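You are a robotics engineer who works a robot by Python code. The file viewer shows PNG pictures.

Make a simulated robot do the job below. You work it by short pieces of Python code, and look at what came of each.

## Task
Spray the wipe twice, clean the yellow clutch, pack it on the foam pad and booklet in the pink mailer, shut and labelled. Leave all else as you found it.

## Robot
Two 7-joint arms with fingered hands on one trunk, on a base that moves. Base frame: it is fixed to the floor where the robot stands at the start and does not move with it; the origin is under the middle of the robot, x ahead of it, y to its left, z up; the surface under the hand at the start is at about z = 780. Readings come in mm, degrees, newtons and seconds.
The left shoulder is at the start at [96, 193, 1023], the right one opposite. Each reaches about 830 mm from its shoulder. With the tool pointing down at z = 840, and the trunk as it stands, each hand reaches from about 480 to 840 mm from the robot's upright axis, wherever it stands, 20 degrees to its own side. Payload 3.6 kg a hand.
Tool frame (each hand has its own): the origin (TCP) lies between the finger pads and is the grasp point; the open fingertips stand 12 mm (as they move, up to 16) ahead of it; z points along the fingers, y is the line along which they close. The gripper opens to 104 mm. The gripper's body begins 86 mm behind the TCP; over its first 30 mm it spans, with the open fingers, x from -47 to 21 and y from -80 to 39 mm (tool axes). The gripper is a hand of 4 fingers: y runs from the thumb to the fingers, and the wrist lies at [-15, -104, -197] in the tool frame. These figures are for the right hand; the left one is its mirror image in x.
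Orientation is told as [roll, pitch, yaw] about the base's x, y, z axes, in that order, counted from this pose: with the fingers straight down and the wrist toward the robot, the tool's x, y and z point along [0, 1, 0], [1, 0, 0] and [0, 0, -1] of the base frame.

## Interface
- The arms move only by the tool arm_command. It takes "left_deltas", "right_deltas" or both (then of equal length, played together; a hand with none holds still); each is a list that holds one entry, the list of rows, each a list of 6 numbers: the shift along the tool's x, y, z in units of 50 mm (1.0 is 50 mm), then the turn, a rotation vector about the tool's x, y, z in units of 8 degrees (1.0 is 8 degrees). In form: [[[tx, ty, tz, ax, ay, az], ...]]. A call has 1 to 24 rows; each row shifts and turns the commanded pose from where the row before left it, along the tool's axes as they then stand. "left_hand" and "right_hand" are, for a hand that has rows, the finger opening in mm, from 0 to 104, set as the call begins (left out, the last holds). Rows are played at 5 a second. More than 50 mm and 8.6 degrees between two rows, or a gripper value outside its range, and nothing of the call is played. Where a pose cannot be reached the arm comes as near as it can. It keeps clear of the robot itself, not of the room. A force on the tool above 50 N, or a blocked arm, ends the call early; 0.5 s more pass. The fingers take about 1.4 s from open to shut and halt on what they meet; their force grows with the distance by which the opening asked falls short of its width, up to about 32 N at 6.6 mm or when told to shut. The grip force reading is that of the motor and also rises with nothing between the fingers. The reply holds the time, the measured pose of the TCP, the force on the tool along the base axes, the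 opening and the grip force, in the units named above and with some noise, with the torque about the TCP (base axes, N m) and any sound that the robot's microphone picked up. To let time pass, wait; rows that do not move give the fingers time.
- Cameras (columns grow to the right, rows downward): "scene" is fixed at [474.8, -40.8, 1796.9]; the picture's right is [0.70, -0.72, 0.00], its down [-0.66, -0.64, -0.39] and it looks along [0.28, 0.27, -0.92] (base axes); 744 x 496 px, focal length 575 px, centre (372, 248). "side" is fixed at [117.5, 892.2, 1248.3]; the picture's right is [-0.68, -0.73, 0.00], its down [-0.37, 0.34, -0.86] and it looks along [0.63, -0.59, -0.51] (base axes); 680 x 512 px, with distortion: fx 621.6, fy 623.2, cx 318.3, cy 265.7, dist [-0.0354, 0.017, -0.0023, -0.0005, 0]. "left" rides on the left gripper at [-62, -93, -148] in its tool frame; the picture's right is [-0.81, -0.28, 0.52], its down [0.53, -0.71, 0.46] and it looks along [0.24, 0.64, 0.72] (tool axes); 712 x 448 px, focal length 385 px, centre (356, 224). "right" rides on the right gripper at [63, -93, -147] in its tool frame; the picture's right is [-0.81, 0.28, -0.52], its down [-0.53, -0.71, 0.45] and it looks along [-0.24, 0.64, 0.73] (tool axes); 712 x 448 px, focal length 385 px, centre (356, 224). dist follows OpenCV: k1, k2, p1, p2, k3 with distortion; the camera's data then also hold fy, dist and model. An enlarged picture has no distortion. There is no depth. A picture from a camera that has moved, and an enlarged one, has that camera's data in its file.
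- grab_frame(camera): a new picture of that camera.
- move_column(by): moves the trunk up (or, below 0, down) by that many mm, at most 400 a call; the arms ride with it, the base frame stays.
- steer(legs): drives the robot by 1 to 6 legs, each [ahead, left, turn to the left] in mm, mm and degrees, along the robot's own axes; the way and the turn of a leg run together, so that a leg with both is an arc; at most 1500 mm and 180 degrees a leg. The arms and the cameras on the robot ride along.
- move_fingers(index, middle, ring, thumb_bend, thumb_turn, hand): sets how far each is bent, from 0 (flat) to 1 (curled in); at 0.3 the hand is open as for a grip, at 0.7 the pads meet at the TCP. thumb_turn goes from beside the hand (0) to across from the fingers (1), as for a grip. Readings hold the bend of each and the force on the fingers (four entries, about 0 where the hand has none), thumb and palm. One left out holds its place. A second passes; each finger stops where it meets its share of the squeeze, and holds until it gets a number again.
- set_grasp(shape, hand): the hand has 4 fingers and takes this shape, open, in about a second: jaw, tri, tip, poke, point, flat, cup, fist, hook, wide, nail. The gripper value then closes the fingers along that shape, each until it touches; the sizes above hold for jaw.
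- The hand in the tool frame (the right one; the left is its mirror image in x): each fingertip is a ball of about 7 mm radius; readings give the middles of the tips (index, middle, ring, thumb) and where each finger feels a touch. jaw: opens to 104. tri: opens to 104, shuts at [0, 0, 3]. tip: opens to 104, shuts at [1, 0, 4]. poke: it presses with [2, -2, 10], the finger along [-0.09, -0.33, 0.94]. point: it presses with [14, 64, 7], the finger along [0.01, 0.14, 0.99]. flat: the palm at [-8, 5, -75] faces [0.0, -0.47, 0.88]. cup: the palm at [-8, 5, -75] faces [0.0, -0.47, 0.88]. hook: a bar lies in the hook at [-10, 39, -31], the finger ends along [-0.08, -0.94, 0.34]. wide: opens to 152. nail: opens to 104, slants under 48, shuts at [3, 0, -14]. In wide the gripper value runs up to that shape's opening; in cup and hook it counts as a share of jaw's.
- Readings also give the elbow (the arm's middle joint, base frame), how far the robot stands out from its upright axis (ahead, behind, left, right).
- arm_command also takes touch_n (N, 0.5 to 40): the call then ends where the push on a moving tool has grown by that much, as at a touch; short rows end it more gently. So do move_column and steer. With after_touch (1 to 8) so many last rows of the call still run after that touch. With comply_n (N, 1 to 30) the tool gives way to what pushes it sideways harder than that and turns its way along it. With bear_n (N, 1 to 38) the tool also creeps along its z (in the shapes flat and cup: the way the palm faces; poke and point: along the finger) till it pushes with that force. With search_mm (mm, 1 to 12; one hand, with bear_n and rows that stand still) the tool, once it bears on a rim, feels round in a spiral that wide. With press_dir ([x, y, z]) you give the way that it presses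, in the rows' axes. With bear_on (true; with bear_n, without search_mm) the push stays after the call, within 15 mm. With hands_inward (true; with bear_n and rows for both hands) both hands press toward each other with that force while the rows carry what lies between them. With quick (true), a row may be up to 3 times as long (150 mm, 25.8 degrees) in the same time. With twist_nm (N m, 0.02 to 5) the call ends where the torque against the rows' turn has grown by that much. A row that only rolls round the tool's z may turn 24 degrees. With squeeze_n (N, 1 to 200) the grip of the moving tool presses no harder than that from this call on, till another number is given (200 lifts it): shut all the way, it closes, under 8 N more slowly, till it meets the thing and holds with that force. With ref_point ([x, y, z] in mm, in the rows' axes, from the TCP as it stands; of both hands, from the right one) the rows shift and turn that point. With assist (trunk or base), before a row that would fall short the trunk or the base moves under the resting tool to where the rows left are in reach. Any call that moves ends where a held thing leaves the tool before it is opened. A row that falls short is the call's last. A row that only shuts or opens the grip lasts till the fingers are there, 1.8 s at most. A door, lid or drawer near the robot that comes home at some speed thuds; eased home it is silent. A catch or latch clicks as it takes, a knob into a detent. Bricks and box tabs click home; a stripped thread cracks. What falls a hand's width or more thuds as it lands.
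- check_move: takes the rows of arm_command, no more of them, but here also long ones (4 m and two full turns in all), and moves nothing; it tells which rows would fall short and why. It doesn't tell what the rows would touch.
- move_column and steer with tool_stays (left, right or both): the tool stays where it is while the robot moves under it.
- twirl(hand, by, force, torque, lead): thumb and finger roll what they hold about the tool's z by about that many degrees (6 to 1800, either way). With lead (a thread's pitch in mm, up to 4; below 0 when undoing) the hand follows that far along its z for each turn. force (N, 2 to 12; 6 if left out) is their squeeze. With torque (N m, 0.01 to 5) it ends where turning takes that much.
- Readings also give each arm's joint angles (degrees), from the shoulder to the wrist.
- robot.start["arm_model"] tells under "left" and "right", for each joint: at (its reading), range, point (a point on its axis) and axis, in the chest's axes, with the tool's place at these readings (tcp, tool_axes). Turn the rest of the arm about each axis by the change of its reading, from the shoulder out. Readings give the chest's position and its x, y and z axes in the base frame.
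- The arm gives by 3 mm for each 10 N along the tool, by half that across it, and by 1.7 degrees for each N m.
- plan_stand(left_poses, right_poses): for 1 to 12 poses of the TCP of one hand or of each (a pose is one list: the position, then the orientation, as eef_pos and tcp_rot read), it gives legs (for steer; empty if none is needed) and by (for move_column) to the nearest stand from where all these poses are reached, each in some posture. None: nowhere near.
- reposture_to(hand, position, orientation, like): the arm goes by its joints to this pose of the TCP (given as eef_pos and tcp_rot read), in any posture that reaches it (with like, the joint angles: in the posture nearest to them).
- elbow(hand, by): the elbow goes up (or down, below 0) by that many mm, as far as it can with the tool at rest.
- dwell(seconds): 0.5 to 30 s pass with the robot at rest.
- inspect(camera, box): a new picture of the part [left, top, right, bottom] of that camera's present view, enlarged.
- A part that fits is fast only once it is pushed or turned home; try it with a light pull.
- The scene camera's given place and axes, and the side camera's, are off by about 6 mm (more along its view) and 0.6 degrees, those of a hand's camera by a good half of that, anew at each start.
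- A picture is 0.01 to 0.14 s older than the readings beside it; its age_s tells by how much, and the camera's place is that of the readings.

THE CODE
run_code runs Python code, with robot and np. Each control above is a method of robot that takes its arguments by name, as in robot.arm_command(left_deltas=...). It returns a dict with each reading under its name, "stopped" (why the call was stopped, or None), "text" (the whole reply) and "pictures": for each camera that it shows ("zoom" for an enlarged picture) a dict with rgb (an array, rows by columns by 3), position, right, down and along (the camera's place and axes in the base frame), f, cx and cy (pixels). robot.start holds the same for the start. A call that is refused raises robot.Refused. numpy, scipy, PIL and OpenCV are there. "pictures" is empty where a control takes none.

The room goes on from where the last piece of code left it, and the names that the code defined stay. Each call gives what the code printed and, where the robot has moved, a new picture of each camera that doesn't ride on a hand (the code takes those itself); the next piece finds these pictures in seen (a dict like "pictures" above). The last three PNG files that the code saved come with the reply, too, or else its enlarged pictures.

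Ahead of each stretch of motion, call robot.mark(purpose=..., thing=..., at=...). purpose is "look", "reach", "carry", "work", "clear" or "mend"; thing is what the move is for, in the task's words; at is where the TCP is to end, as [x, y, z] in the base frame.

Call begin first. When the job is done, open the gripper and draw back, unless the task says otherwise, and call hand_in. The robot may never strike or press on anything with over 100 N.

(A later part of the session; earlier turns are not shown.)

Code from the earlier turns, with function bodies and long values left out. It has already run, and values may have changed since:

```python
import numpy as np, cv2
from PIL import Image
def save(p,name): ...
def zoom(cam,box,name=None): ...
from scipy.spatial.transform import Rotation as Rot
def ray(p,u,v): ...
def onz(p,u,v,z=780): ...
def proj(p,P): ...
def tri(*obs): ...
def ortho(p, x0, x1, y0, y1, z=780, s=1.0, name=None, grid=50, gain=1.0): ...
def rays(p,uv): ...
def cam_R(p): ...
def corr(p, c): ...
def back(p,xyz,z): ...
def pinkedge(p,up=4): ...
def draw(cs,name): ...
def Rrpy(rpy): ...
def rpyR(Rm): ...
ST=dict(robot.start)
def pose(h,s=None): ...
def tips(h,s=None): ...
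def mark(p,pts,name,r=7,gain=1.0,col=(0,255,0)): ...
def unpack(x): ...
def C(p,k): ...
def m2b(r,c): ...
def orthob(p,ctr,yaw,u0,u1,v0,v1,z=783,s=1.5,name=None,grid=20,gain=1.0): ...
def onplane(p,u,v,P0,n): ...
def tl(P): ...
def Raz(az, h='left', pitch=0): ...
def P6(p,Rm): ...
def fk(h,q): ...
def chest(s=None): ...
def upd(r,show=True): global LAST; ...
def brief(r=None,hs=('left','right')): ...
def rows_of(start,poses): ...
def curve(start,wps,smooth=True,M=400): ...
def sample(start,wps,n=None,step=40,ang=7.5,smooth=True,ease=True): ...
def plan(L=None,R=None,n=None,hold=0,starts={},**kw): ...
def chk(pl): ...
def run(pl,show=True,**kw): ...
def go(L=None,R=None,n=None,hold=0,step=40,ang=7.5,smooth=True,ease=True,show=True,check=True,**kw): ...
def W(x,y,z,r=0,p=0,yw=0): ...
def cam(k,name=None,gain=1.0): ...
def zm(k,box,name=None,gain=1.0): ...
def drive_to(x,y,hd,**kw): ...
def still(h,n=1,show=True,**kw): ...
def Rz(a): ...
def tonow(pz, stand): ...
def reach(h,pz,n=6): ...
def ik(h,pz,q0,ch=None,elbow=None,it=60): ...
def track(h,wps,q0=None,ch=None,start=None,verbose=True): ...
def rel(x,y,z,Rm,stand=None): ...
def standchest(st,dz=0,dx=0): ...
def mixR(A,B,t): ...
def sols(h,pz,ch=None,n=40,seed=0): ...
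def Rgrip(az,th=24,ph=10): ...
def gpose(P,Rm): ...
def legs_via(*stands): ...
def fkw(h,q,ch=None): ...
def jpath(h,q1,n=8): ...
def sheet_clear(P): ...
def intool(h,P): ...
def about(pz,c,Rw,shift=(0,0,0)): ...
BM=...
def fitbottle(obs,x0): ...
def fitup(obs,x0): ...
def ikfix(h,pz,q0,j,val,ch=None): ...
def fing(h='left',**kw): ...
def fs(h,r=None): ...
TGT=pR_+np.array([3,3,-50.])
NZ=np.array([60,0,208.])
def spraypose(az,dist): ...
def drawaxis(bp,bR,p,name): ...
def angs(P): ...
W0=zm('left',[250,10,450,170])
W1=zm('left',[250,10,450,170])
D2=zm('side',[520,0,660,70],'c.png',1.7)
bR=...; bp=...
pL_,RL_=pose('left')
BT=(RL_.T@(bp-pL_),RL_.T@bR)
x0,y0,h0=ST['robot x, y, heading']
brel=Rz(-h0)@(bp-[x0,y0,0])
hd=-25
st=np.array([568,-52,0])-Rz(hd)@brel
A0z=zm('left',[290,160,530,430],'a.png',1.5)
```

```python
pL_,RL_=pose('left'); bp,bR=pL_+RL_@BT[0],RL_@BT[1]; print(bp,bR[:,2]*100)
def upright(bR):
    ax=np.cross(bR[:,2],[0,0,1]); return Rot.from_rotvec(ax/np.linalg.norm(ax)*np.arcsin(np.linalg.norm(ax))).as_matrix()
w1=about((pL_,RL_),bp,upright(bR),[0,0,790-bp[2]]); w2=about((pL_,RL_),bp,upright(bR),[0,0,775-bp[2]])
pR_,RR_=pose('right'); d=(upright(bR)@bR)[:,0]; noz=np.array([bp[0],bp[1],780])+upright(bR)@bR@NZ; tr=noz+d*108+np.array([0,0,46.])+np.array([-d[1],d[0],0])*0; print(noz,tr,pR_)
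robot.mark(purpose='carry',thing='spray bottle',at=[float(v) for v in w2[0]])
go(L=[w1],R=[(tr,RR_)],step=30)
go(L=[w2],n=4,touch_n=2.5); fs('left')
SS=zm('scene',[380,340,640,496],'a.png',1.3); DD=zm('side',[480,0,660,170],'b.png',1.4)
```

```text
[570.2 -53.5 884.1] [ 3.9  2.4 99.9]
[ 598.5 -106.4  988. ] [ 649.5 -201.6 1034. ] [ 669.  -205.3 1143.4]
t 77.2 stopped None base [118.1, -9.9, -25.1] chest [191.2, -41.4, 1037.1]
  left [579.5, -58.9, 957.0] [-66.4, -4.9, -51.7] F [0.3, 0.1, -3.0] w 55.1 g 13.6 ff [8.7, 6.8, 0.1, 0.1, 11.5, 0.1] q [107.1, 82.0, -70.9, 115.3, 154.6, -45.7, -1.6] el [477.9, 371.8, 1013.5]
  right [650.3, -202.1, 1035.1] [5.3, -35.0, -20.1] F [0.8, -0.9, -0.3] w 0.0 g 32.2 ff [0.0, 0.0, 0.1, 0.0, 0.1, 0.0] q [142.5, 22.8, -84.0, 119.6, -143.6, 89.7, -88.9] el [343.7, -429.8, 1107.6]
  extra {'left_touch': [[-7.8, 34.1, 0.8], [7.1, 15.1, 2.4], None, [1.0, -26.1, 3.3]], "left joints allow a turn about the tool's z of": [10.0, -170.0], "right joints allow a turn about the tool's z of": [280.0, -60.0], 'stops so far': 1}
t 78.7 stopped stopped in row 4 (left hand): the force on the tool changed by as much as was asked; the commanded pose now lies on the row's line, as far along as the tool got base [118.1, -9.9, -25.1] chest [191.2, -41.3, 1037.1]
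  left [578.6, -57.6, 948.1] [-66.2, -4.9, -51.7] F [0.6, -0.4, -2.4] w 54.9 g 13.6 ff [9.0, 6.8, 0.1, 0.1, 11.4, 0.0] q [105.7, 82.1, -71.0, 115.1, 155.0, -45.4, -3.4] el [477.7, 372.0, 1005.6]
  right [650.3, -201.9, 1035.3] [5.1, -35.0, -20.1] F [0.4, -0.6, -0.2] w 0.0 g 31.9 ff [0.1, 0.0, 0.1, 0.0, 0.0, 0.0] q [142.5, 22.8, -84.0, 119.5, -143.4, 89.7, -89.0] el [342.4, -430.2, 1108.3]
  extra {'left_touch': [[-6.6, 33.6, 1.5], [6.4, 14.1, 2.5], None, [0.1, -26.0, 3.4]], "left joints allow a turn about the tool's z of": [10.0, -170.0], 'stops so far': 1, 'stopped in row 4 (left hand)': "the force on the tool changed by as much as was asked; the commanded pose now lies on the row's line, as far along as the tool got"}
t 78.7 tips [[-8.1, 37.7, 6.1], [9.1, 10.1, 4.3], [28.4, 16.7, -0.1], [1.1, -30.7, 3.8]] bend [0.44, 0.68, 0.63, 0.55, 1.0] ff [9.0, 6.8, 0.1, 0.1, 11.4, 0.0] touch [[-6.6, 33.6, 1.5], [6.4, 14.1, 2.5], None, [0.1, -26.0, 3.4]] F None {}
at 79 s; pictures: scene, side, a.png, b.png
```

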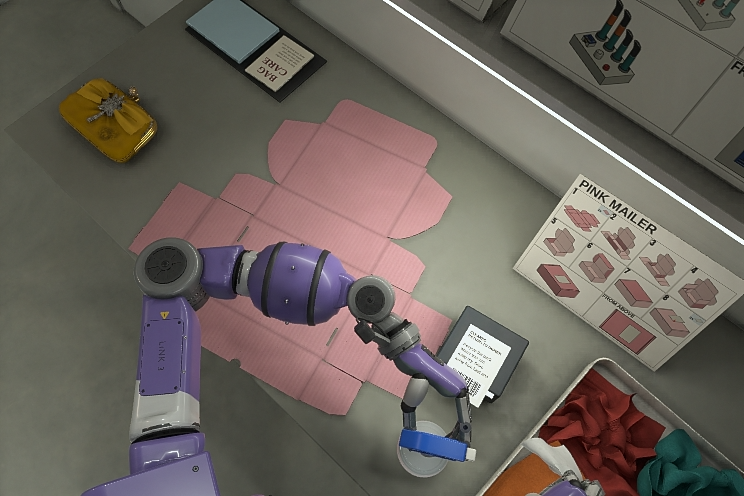

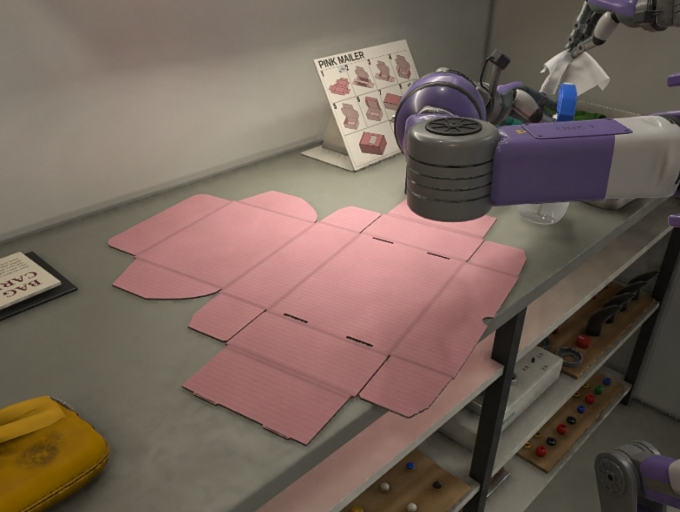

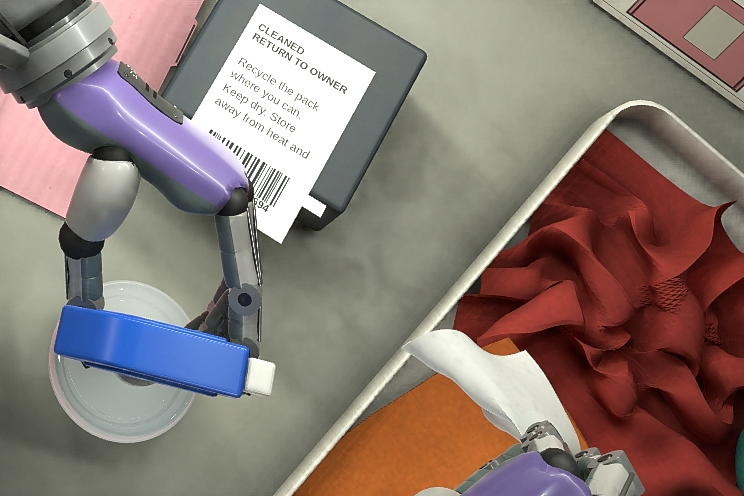

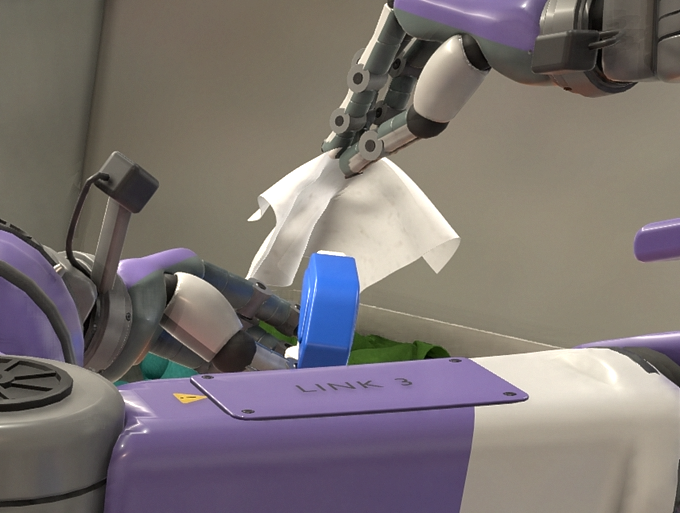

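```python
robot.mark(purpose='mend',thing='spray bottle',at=[577,-58,925])
fing(index=0.27,middle=0.615,ring=0.4,thumb_bend=0.48,thumb_turn=0.98)
A0z=zm('left',[290,130,560,430],'a.png',1.5); SS=zm('scene',[380,400,500,490],'b.png',1.3)
```

```text
t 80.0 tips [[-9.6, 52.0, 4.9], [9.3, 15.4, 6.6], [26.8, 45.8, -0.7], [3.1, -40.3, 1.7]] bend [0.34, 0.62, 0.4, 0.47, 1.0] ff [0.1, 0.1, 0.1, 0.1, 0.5, 0.1] touch [None, None, None, [-5.8, -43.0, -26.0]] F [0.34, 0.6, -1.19] {}
at 80 s; pictures: scene, side, a.png, b.png
```

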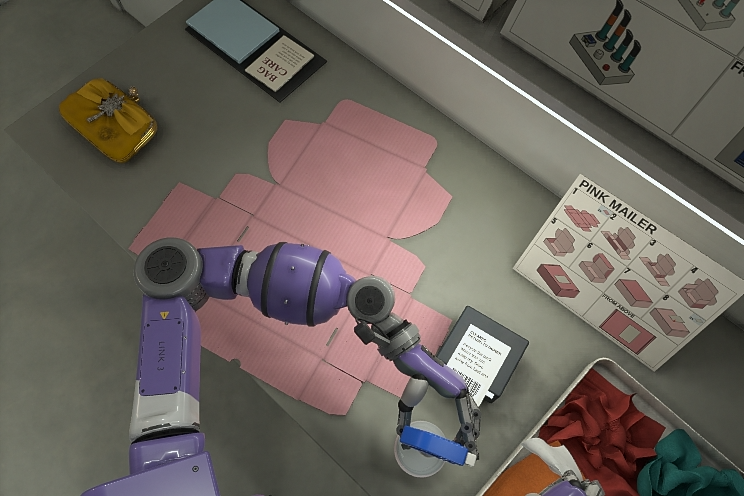

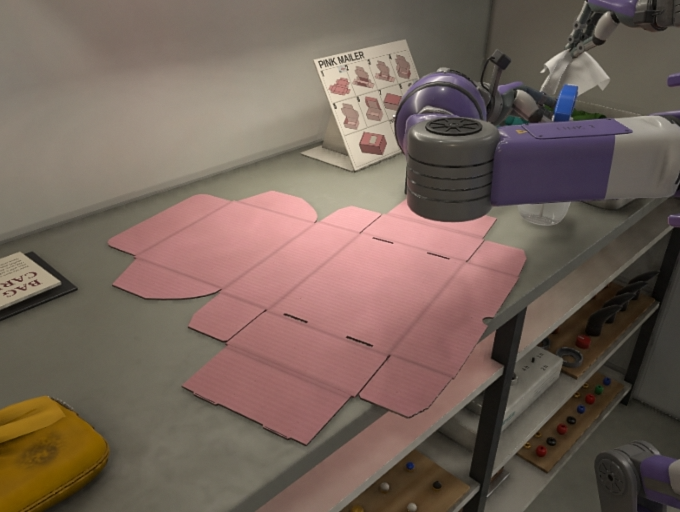

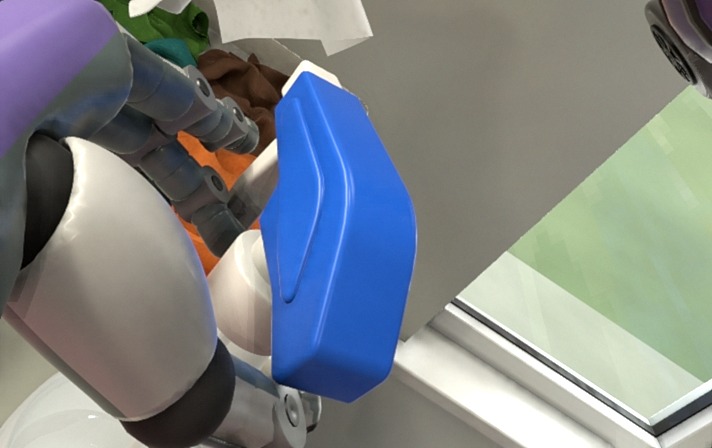

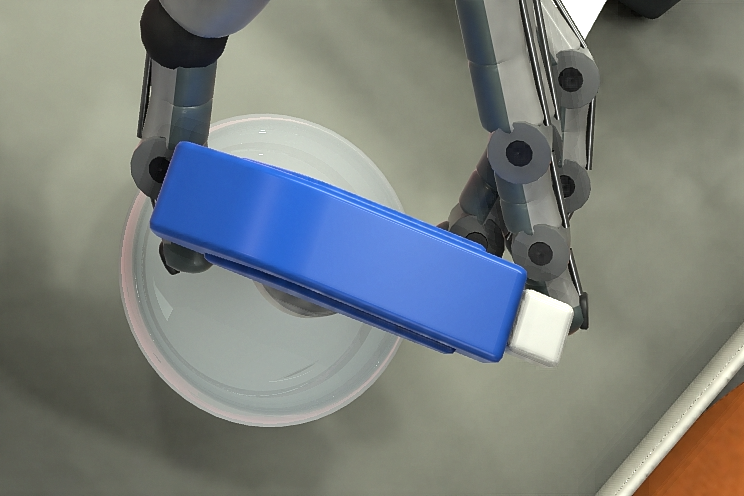

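```python
BM.update(FTL=(45.5,10.5,217),FTR=(45.5,-10.5,217),RLL=(-37.5,10.5,176.6),RLR=(-37.5,-10.5,176.6),FLL=(47,10.5,200))
bp,bR=fitbottle([(A0z,'RLL',(274,378)),(A0z,'RLR',(350,402)),(A0z,'FTL',(305,72)),(A0z,'FTR',(358,100)),(A0z,'FLL',(276,108)),(SS,'FTL',(524,272)),(SS,'FTR',(499,358)),(SS,'BODY',(265,270))],[570,-55,780,-65,0,0])
print('tips in bottle',(tips('left')-bp)@bR)
azb=np.degrees(np.arctan2(bR[1,0],bR[0,0]))
NK=np.array([bp[0],bp[1],913.5]); GP=np.array([11,-6,3.]); Rg=Rgrip(azb-85,11,3); grip=gpose(NK,Rg); p0=pose('left')
print(grip[0],rpyR(Rg),p0[0],rpyR(p0[1])); chk(plan(L=[grip],n=4)); track('left',[grip])
```

```text
base [571.7 -42.6 781.6] az,tilts [-68.3  -0.    2.3] axis [-0.1 -3.9 99.9] res [-0.5  1.7 -0.3  1.2  0.8 -0.8  0.9 -0.7  0.5  0.3  2.1 -0.1  1.2  0.2 -0.5 -0.3]
tips in bottle [[ 61.2  10.3 179.2]
 [ 26.7   5.8 156.9]
 [ 53.3  27.8 147.1]
 [-27.7  -8.3 158. ]]
[574.9 -47.1 925.2] [-79.   -2.9 -63.8] [578.6 -57.2 947.3] [-66.2  -4.9 -51.7]
4 rows: every row is in reach
left fingertips at the last pose, as now bent (base frame): [[592.0, -97.0, 936.0], [579.0, -65.0, 917.0], [601.0, -88.0, 902.0], [557.0, -13.0, 920.0]]
left q [ 96.4  73.  -68.2 101.5 164.  -63.1 -11.7] err 4.2 1.1 elbow [507.6 343.7 975.4] wrist [704.7 134.2 942.7]
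at 80 s; pictures: scene, side
```

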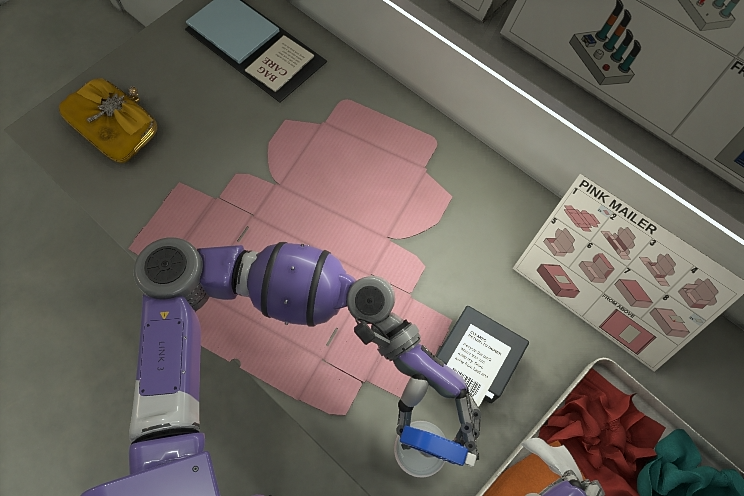

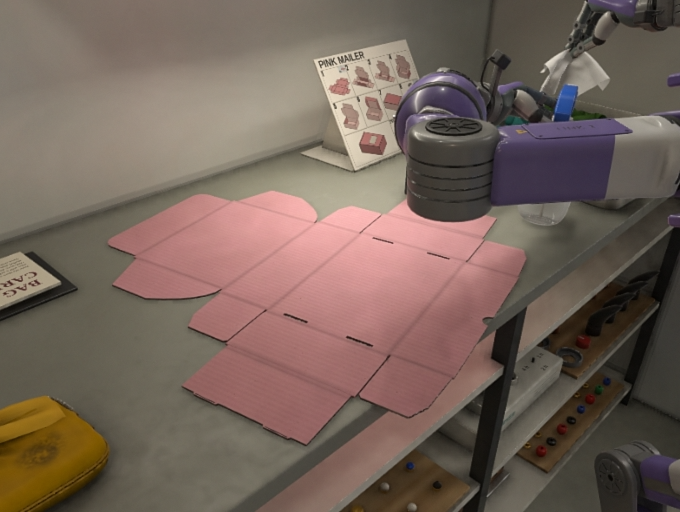

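```python
Rg=Rgrip(azb-82,12,3); grip=gpose(NK,Rg); pR_,RR_=pose('right')
go(L=[(p0[0]+[-1,3,-10],p0[1]),grip],R=[(pR_+[-10,-3,0],RR_)],n=5,hold=1); fs('left')
A0z=zm('left',[290,110,590,410],'a.png',1.5); SS=zm('scene',[380,400,500,490],'b.png',1.3); A0=cam('left','c.png',1.3)
```

```text
t 81.7 stopped None base [118.2, -10.0, -25.1] chest [190.6, -41.4, 1035.7]
  left [574.9, -48.4, 925.7] [-78.1, -3.4, -61.2] F [0.2, -0.4, 0.3] w 85.2 g 0.5 ff [0.1, 0.4, 0.0, 0.0, 0.1, 0.0] q [93.6, 74.7, -64.7, 103.8, 164.4, -60.0, -11.1] el [499.5, 350.1, 973.1]
  right [640.8, -205.3, 1034.3] [5.1, -35.0, -20.1] F [0.7, -0.4, -0.8] w 0.0 g 32.1 ff [0.0, 0.0, 0.0, 0.0, 0.0, 0.1] q [142.8, 24.1, -83.5, 121.7, -142.8, 90.7, -88.7] el [337.6, -433.0, 1109.9]
  extra {'left_touch': [None, [12.2, 13.2, 3.5], None, None], "left joints allow a turn about the tool's z of": [100.0, -150.0], "right joints allow a turn about the tool's z of": [280.0, -60.0], 'stops so far': 1}
t 81.7 tips [[-6.5, 62.8, 0.9], [11.0, 18.3, 3.9], [26.8, 45.8, -0.7], [5.8, -36.3, 2.2]] bend [0.27, 0.6, 0.4, 0.5, 1.0] ff [0.1, 0.4, 0.0, 0.0, 0.1, 0.0] touch [None, [12.2, 13.2, 3.5], None, None] F None {}
at 82 s; pictures: scene, side, a.png, b.png, c.png
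```

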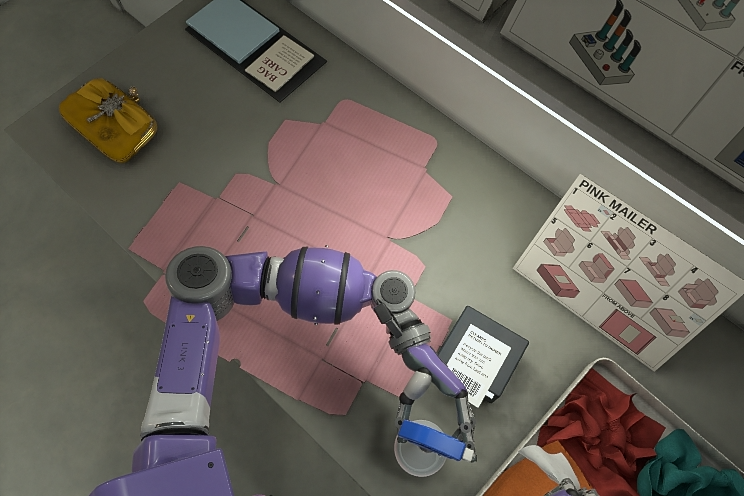

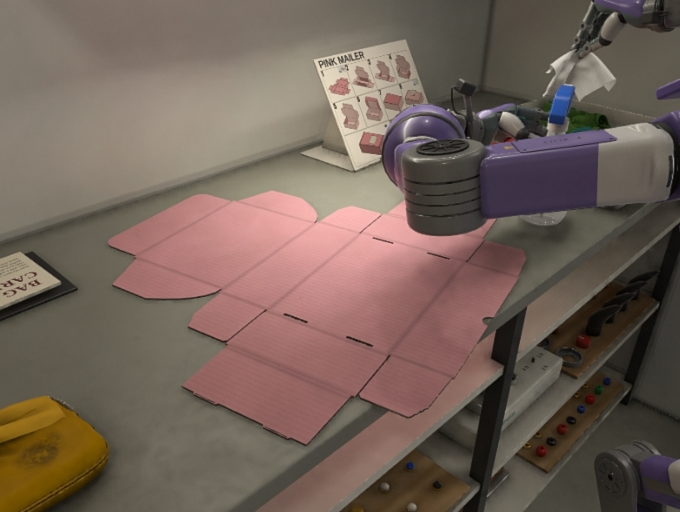

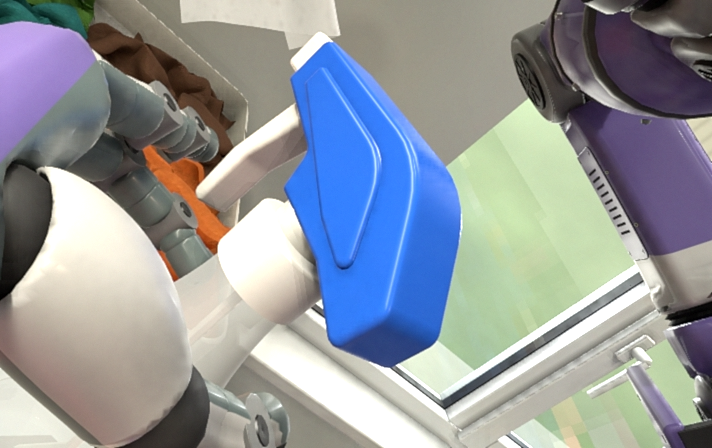

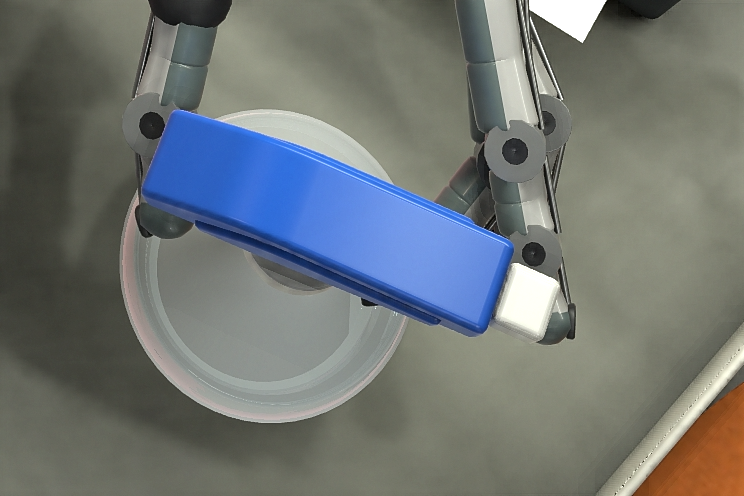

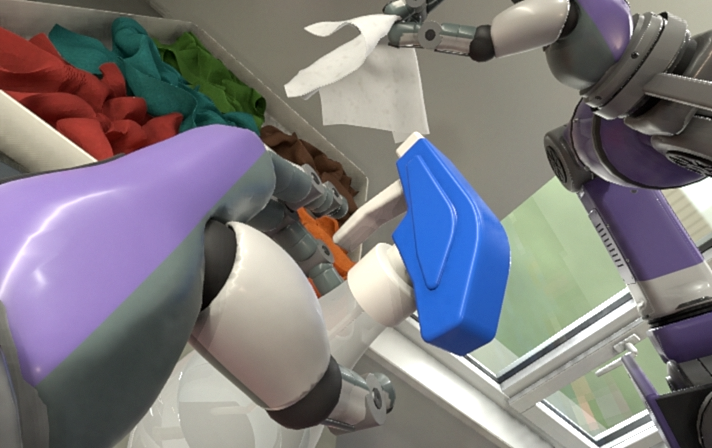

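```python
bx=fitup([(A0z,'RLL',(330,342)),(A0z,'RLR',(391,366)),(A0z,'FTL',(330,42)),(A0z,'FLL',(291,79)),(A0z,'NECK',(250,291)),(A0z,'TRIG',(209,200)),(SS,'FTL',(510,246)),(SS,'FTR',(483,332)),(SS,'BODY',(265,265))],[570,-43,-68])
bp=np.array([bx[0],bx[1],780.]); bR=Rz(bx[2]); print('tips in bottle',(tips('left')-bp)@bR)
noz=bp+bR@NZ; pR_,RR_=pose('right')
for d in[(-11,-28,-100),(-65,-10,-60),(30,50,-82),(15,4,-85),(43,19,-48),(0,0,0)]: print(angs(pR_+Rz(8.6)@np.array(d)))
fing(thumb_bend=0.585,thumb_turn=0.95,middle=0.62,index=0.3)
print('tips in bottle',(tips('left')-bp)@bR)
W0=zm('left',[270,0,470,160],'a.png',1.2); SS=zm('scene',[380,400,500,490],'b.png',1.3)
```

```text
xy,az [574.8 -42.8 -71.2] res [ 0.6  0.3 -0.4  0.9  2.1 -2.   1.4 -1.5  2.2 -2.   0.5 -0.3  0.9  0.1 -0.5 -0.3  0.3 -1.8]
tips in bottle [[ 67.1   6.9 155.6]
 [ 24.2   0.1 135.2]
 [ 50.8  12.6 122.4]
 [-29.9  -8.8 137.4]]
(np.float64(-2.0), np.float64(-21.0), np.float64(141.0))
(np.float64(-26.0), np.float64(-7.0), np.float64(113.0))
(np.float64(34.0), np.float64(-27.0), np.float64(71.0))
(np.float64(13.0), np.float64(-19.0), np.float64(114.0))
(np.float64(28.0), np.float64(-1.0), np.float64(104.0))
(np.float64(5.0), np.float64(22.0), np.float64(115.0))
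t 83.0 tips [[-6.8, 58.9, 2.3], [7.4, 18.6, 1.2], [26.8, 45.8, -0.7], [-9.0, -24.2, 2.7]] bend [0.3, 0.63, 0.4, 0.56, 0.96] ff [0.0, 0.4, 0.0, 0.1, 0.7, 0.0] touch [None, [8.0, 12.2, 2.2], None, [-6.3, -16.9, 1.2]] F [0.24, -0.64, 0.04] {}
tips in bottle [[ 63.2   4.5 155. ]
 [ 23.7   1.6 138.9]
 [ 50.5  12.3 122. ]
 [-18.5 -10.7 152.1]]
at 83 s; pictures: scene, side, a.png, b.png
```

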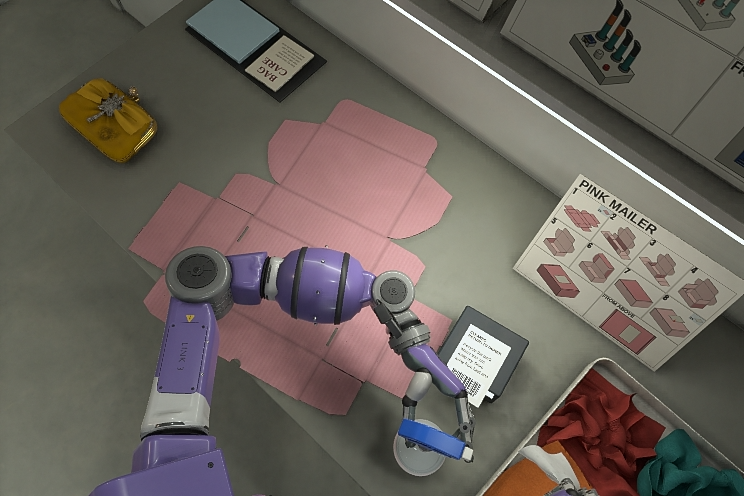

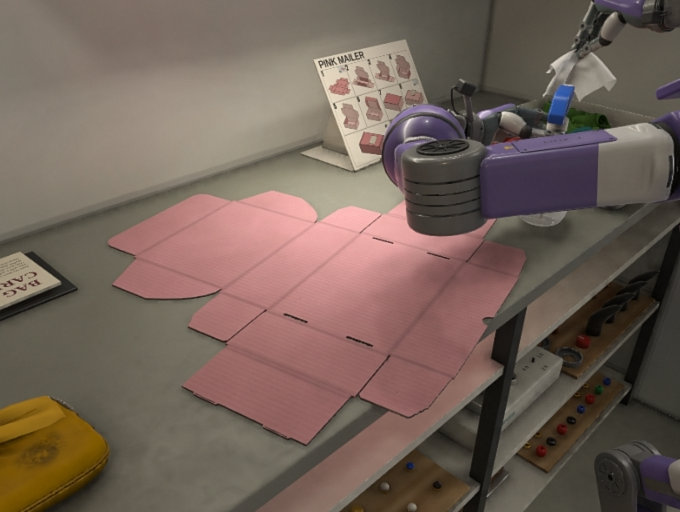

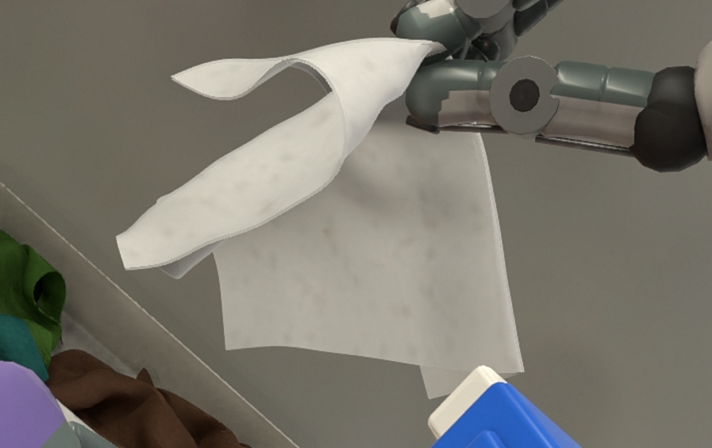

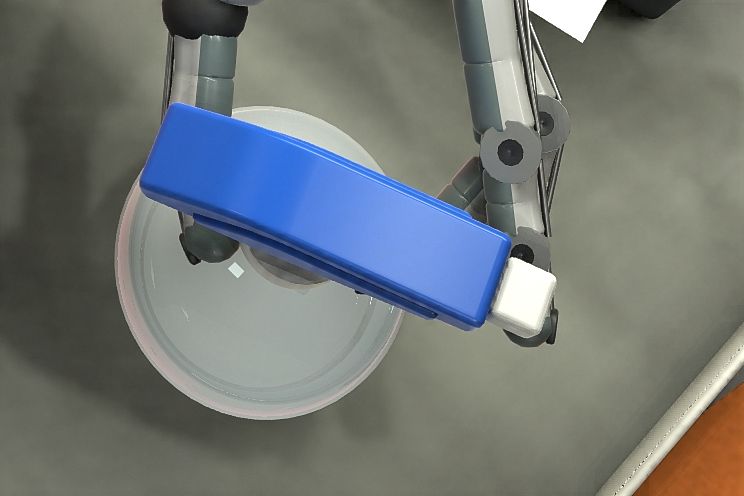

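```python
p0=pose('left'); w=about(p0,[bp[0],bp[1],925],Rz(-3),bR[:,1]*4+[0,0,-1.2])
go(L=[w],n=2,hold=1,show=False); fs('left'); print('tips in bottle',(tips('left')-bp)@bR)
robot.mark(purpose='work',thing='spray bottle',at=[float(v) for v in pose('left')[0]])
r=fing(index=0.58,thumb_bend=0.6); print({k:v for k,v in r.items() if k not in robot.start}); print('tips in bottle',(tips('left')-bp)@bR)
A0=cam('left','a.png',1.2); W1=zm('left',[270,0,470,160],'b.png',1.2); SS=zm('scene',[380,380,600,496],'c.png',1.3)
```

```text
t 83.7 tips [[-6.8, 58.9, 2.3], [11.8, 18.1, 5.1], [26.8, 45.8, -0.7], [-6.9, -23.9, 2.5]] bend [0.3, 0.61, 0.4, 0.51, 0.97] ff [0.0, 0.9, 0.1, 0.0, 1.7, 0.0] touch [None, [12.2, 12.0, 4.0], None, [-5.5, -16.6, 1.7]] F None {}
tips in bottle [[ 61.    4.9 156.4]
 [ 21.8  -0.7 135.1]
 [ 48.4  12.8 123.4]
 [-20.4  -9.4 151.4]]
t 84.8 tips [[-7.7, 46.7, 5.1], [11.6, 17.6, 4.5], [26.8, 45.8, -0.7], [-8.7, -26.0, 3.7]] bend [0.37, 0.62, 0.4, 0.54, 0.96] ff [2.7, 0.1, 0.0, 0.1, 2.1, 0.1] touch [[-9.2, 40.1, -4.8], None, None, [-6.8, -19.6, 1.4]] F [0.07, -0.42, 0.55] {}
{'left_mean force': [0.07, -0.42, 0.55], 'left_touch': [[-9.2, 40.1, -4.8], None, None, [-6.8, -19.6, 1.4]], 'right_mean force': [-0.13, 0.11, -0.08], 'stops so far': 1}
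tips in bottle [[ 50.7   0.6 155.7]
 [ 22.4   0.3 135.3]
 [ 49.5  13.4 123.2]
 [-21.1 -10.8 152.7]]
at 85 s; pictures: scene, side, a.png, b.png, c.png
```

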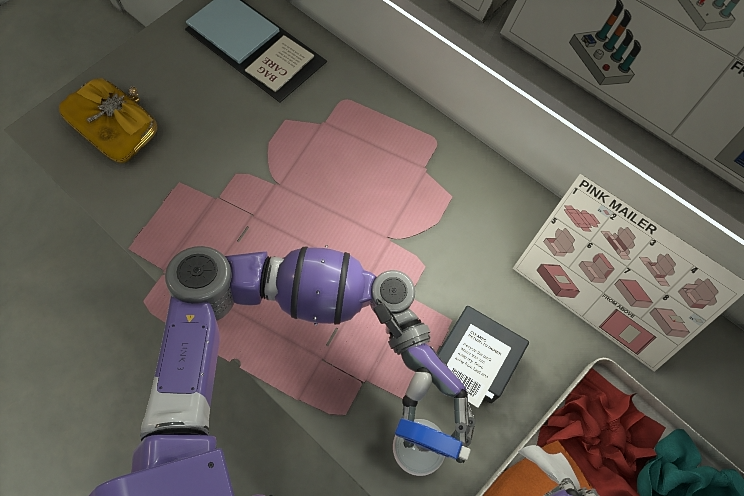

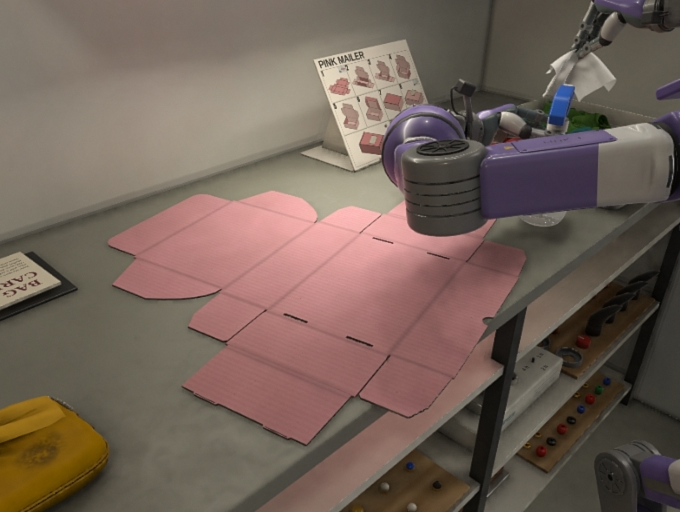

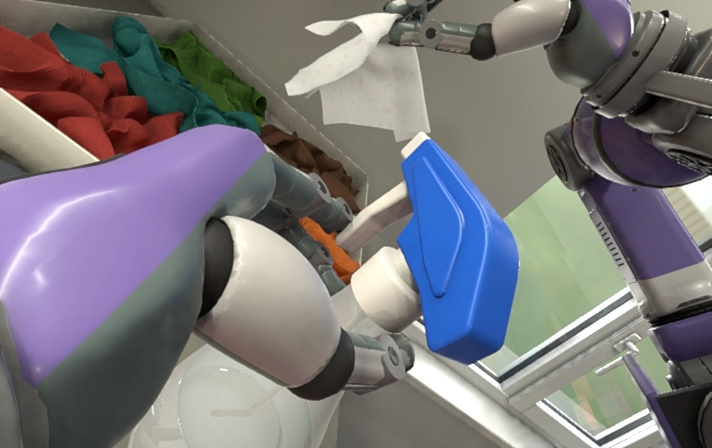

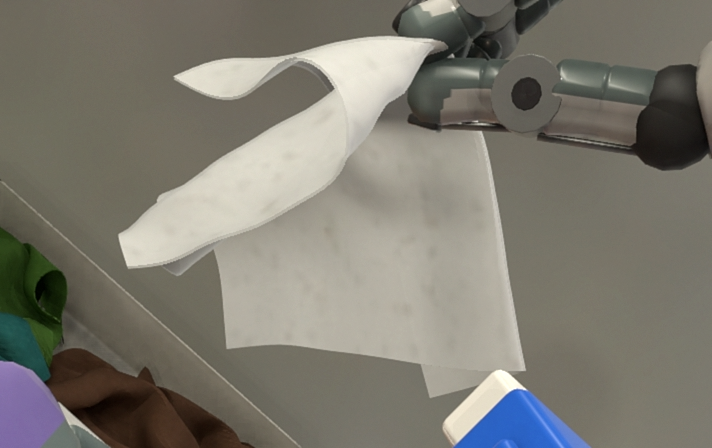

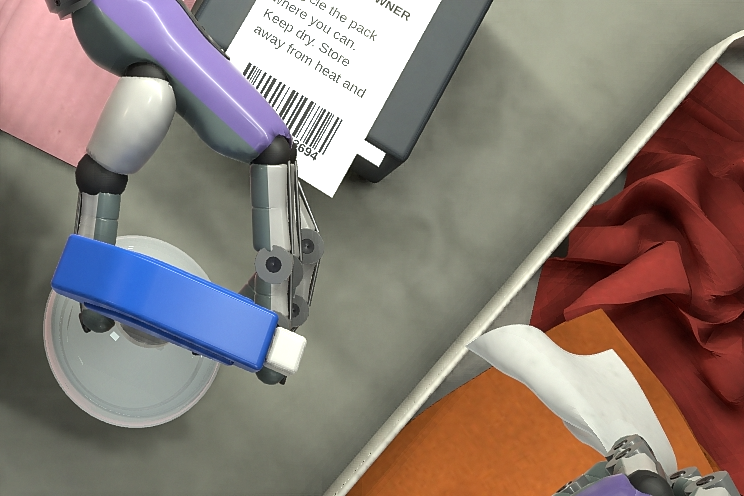

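```python
r=fing(index=0.58); print({k:v for k,v in r.items() if k not in robot.start}); print('tips in bottle',(tips('left')-bp)@bR)
A0=cam('left','a.png',1.2); W1=zm('left',[270,0,470,160],'b.png',1.2); SS=zm('scene',[380,380,600,496],'c.png',1.3)
```

```text
t 85.8 tips [[-5.9, 39.2, 5.4], [11.6, 17.6, 4.5], [26.8, 45.8, -0.7], [-7.3, -25.3, 3.7]] bend [0.43, 0.62, 0.4, 0.54, 0.97] ff [4.3, 0.0, 0.0, 0.0, 4.0, 0.0] touch [[-7.2, 36.6, -0.6], None, None, [-5.8, -19.4, -0.3]] F [0.04, -0.28, 0.05] {}
{'left_mean force': [0.04, -0.28, 0.05], 'left_touch': [[-7.2, 36.6, -0.6], None, None, [-5.8, -19.4, -0.3]], 'right_mean force': [-0.14, 0.07, -0.12], 'stops so far': 1}
tips in bottle [[ 45.3   0.1 153.1]
 [ 24.2   0.9 135. ]
 [ 51.3  14.1 122.8]
 [-18.4  -9.8 151.1]]
at 86 s; pictures: scene, side, a.png, b.png, c.png
```

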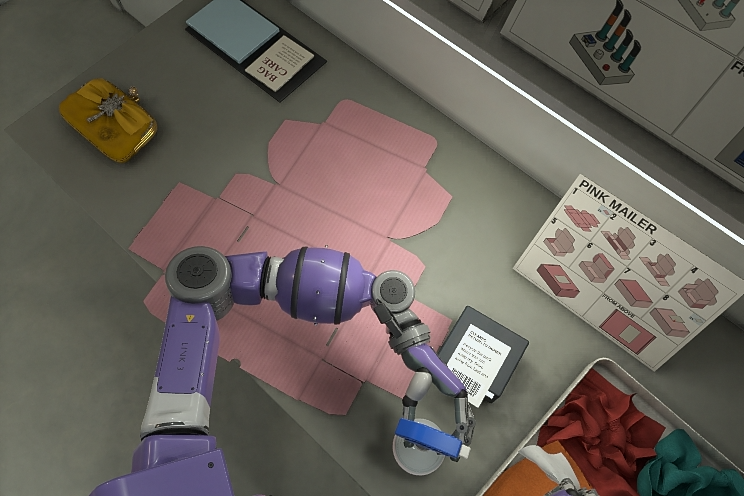

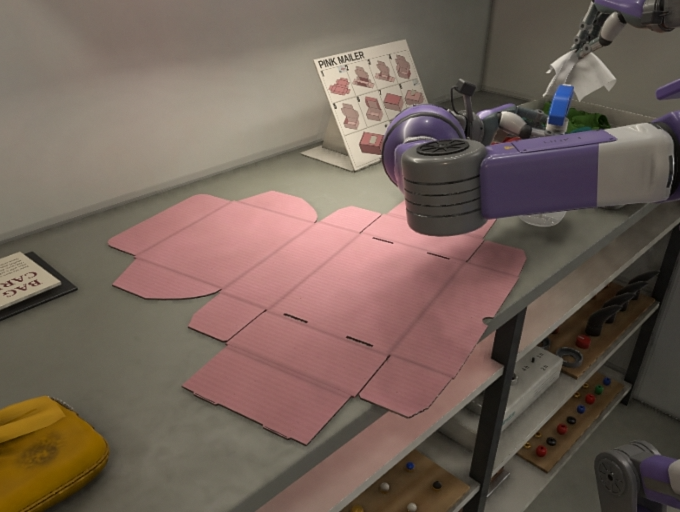

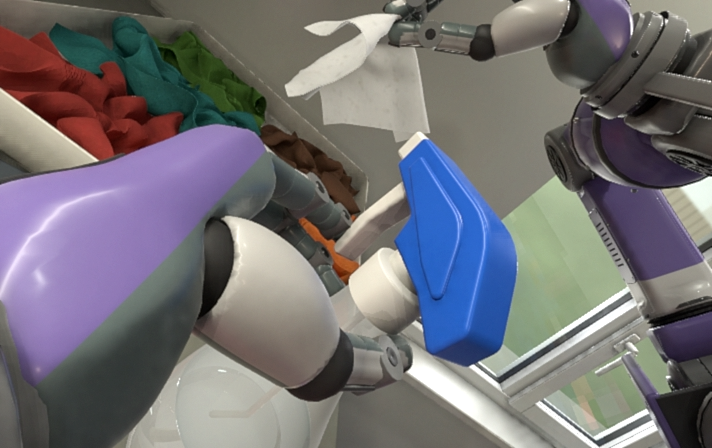

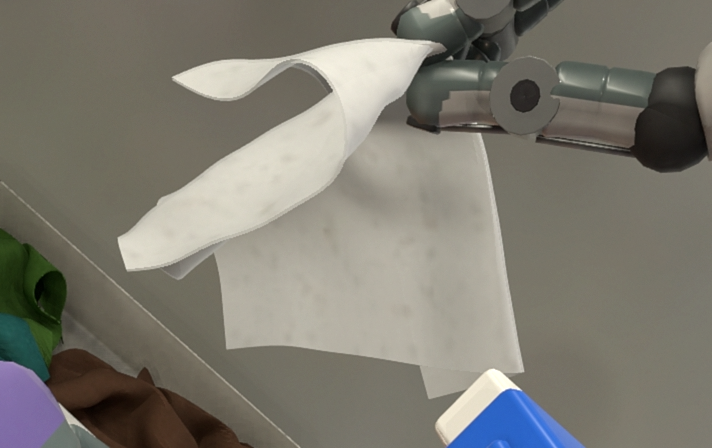

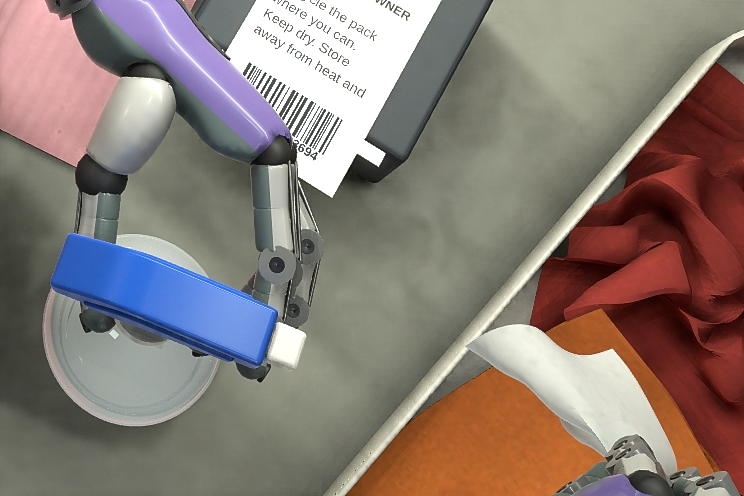

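```python
r=upd(robot.dwell(seconds=1.0),False); fs('left'); print({k:v for k,v in r.items() if k not in robot.start}); print('tips in bottle',(tips('left')-bp)@bR)
A0=cam('left','a.png',1.2); W1=zm('left',[270,0,470,160],'b.png',1.2); SS=zm('scene',[380,380,600,496],'c.png',1.3)
```

```text
t 86.8 tips [[-6.3, 40.4, 6.0], [11.6, 17.6, 4.5], [26.8, 45.8, -0.7], [-7.1, -25.5, 2.8]] bend [0.43, 0.62, 0.4, 0.54, 0.97] ff [4.3, 0.0, 0.1, 0.0, 3.9, 0.0] touch [[-6.9, 36.3, -1.8], None, None, [-6.1, -19.6, -0.4]] F [-0.04, -0.08, -0.06] {}
{'left_mean force': [-0.04, -0.08, -0.06], 'left_touch': [[-6.9, 36.3, -1.8], None, None, [-6.1, -19.6, -0.4]], 'right_mean force': [0.29, -0.31, 0.05], 'stops so far': 1}
tips in bottle [[ 46.6  -0.5 153.4]
 [ 24.3   0.8 135. ]
 [ 51.4  14.  122.8]
 [-18.7  -9.1 151.1]]
at 87 s; pictures: scene, side, a.png, b.png, c.png
```

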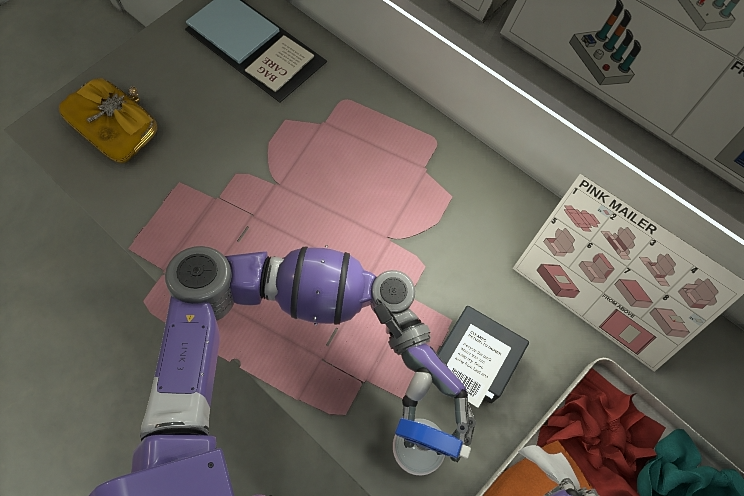

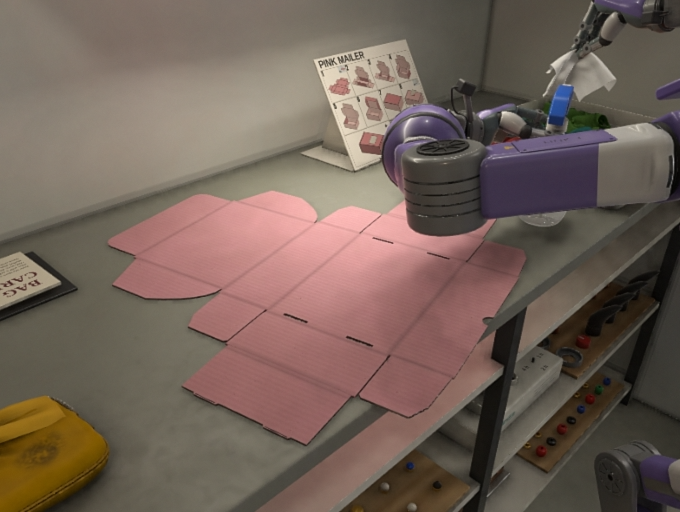

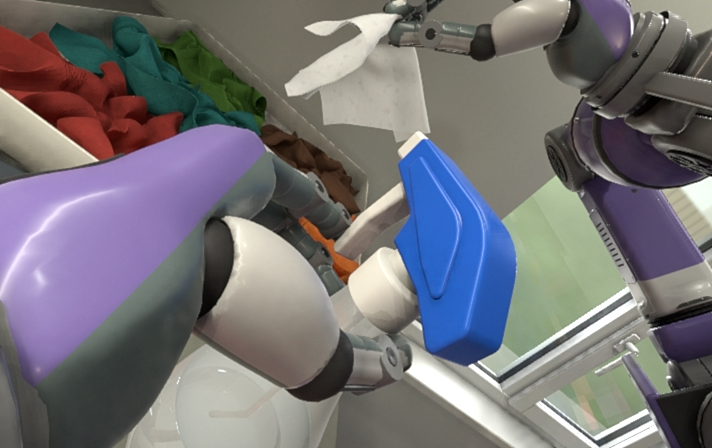

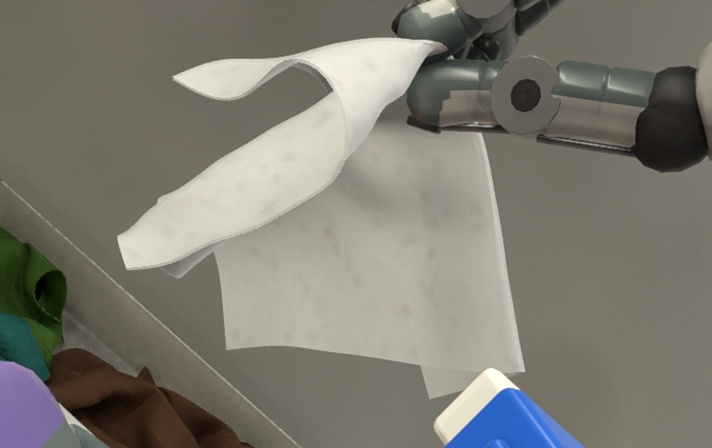

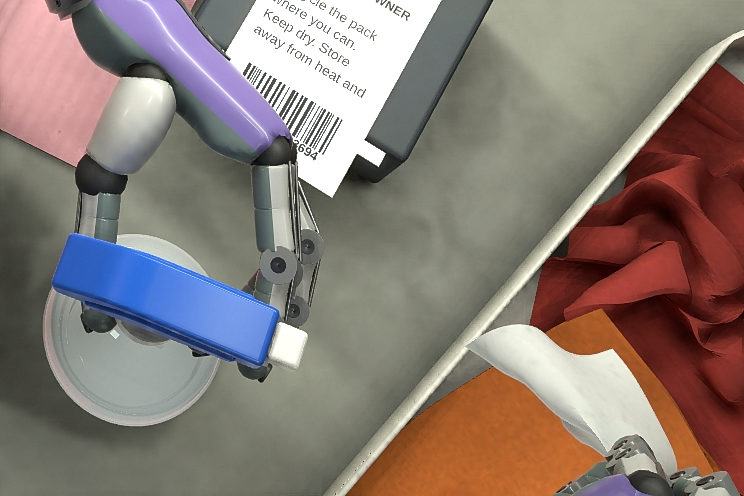

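```python
r=fing(index=0.7); print({k:v for k,v in r.items() if k not in robot.start}); print('tips in bottle',(tips('left')-bp)@bR)
A0=cam('left','a.png',1.2); W1=zm('left',[270,0,470,160],'b.png',1.2); SS=zm('scene',[380,380,600,496],'c.png',1.3)
```

```text
t 87.6 tips [[-6.3, 36.9, 5.4], [11.6, 17.6, 4.5], [26.8, 45.8, -0.7], [-8.2, -25.8, 2.6]] bend [0.46, 0.62, 0.4, 0.54, 0.96] ff [4.5, 0.0, 0.1, 0.1, 3.9, 0.1] touch [[-7.7, 32.4, 2.7], None, None, [-7.4, -20.5, 0.4]] F [-0.02, -0.25, 0.17] {}
{'left_mean force': [-0.02, -0.25, 0.17], 'left_touch': [[-7.7, 32.4, 2.7], None, None, [-7.4, -20.5, 0.4]], 'right_mean force': [0.02, -0.02, -0.15], 'stops so far': 1}
tips in bottle [[ 43.1  -0.4 153.2]
 [ 24.4   1.  134.8]
 [ 51.5  14.1 122.7]
 [-19.1  -8.9 151.9]]
at 88 s; pictures: scene, side, a.png, b.png, c.png
```

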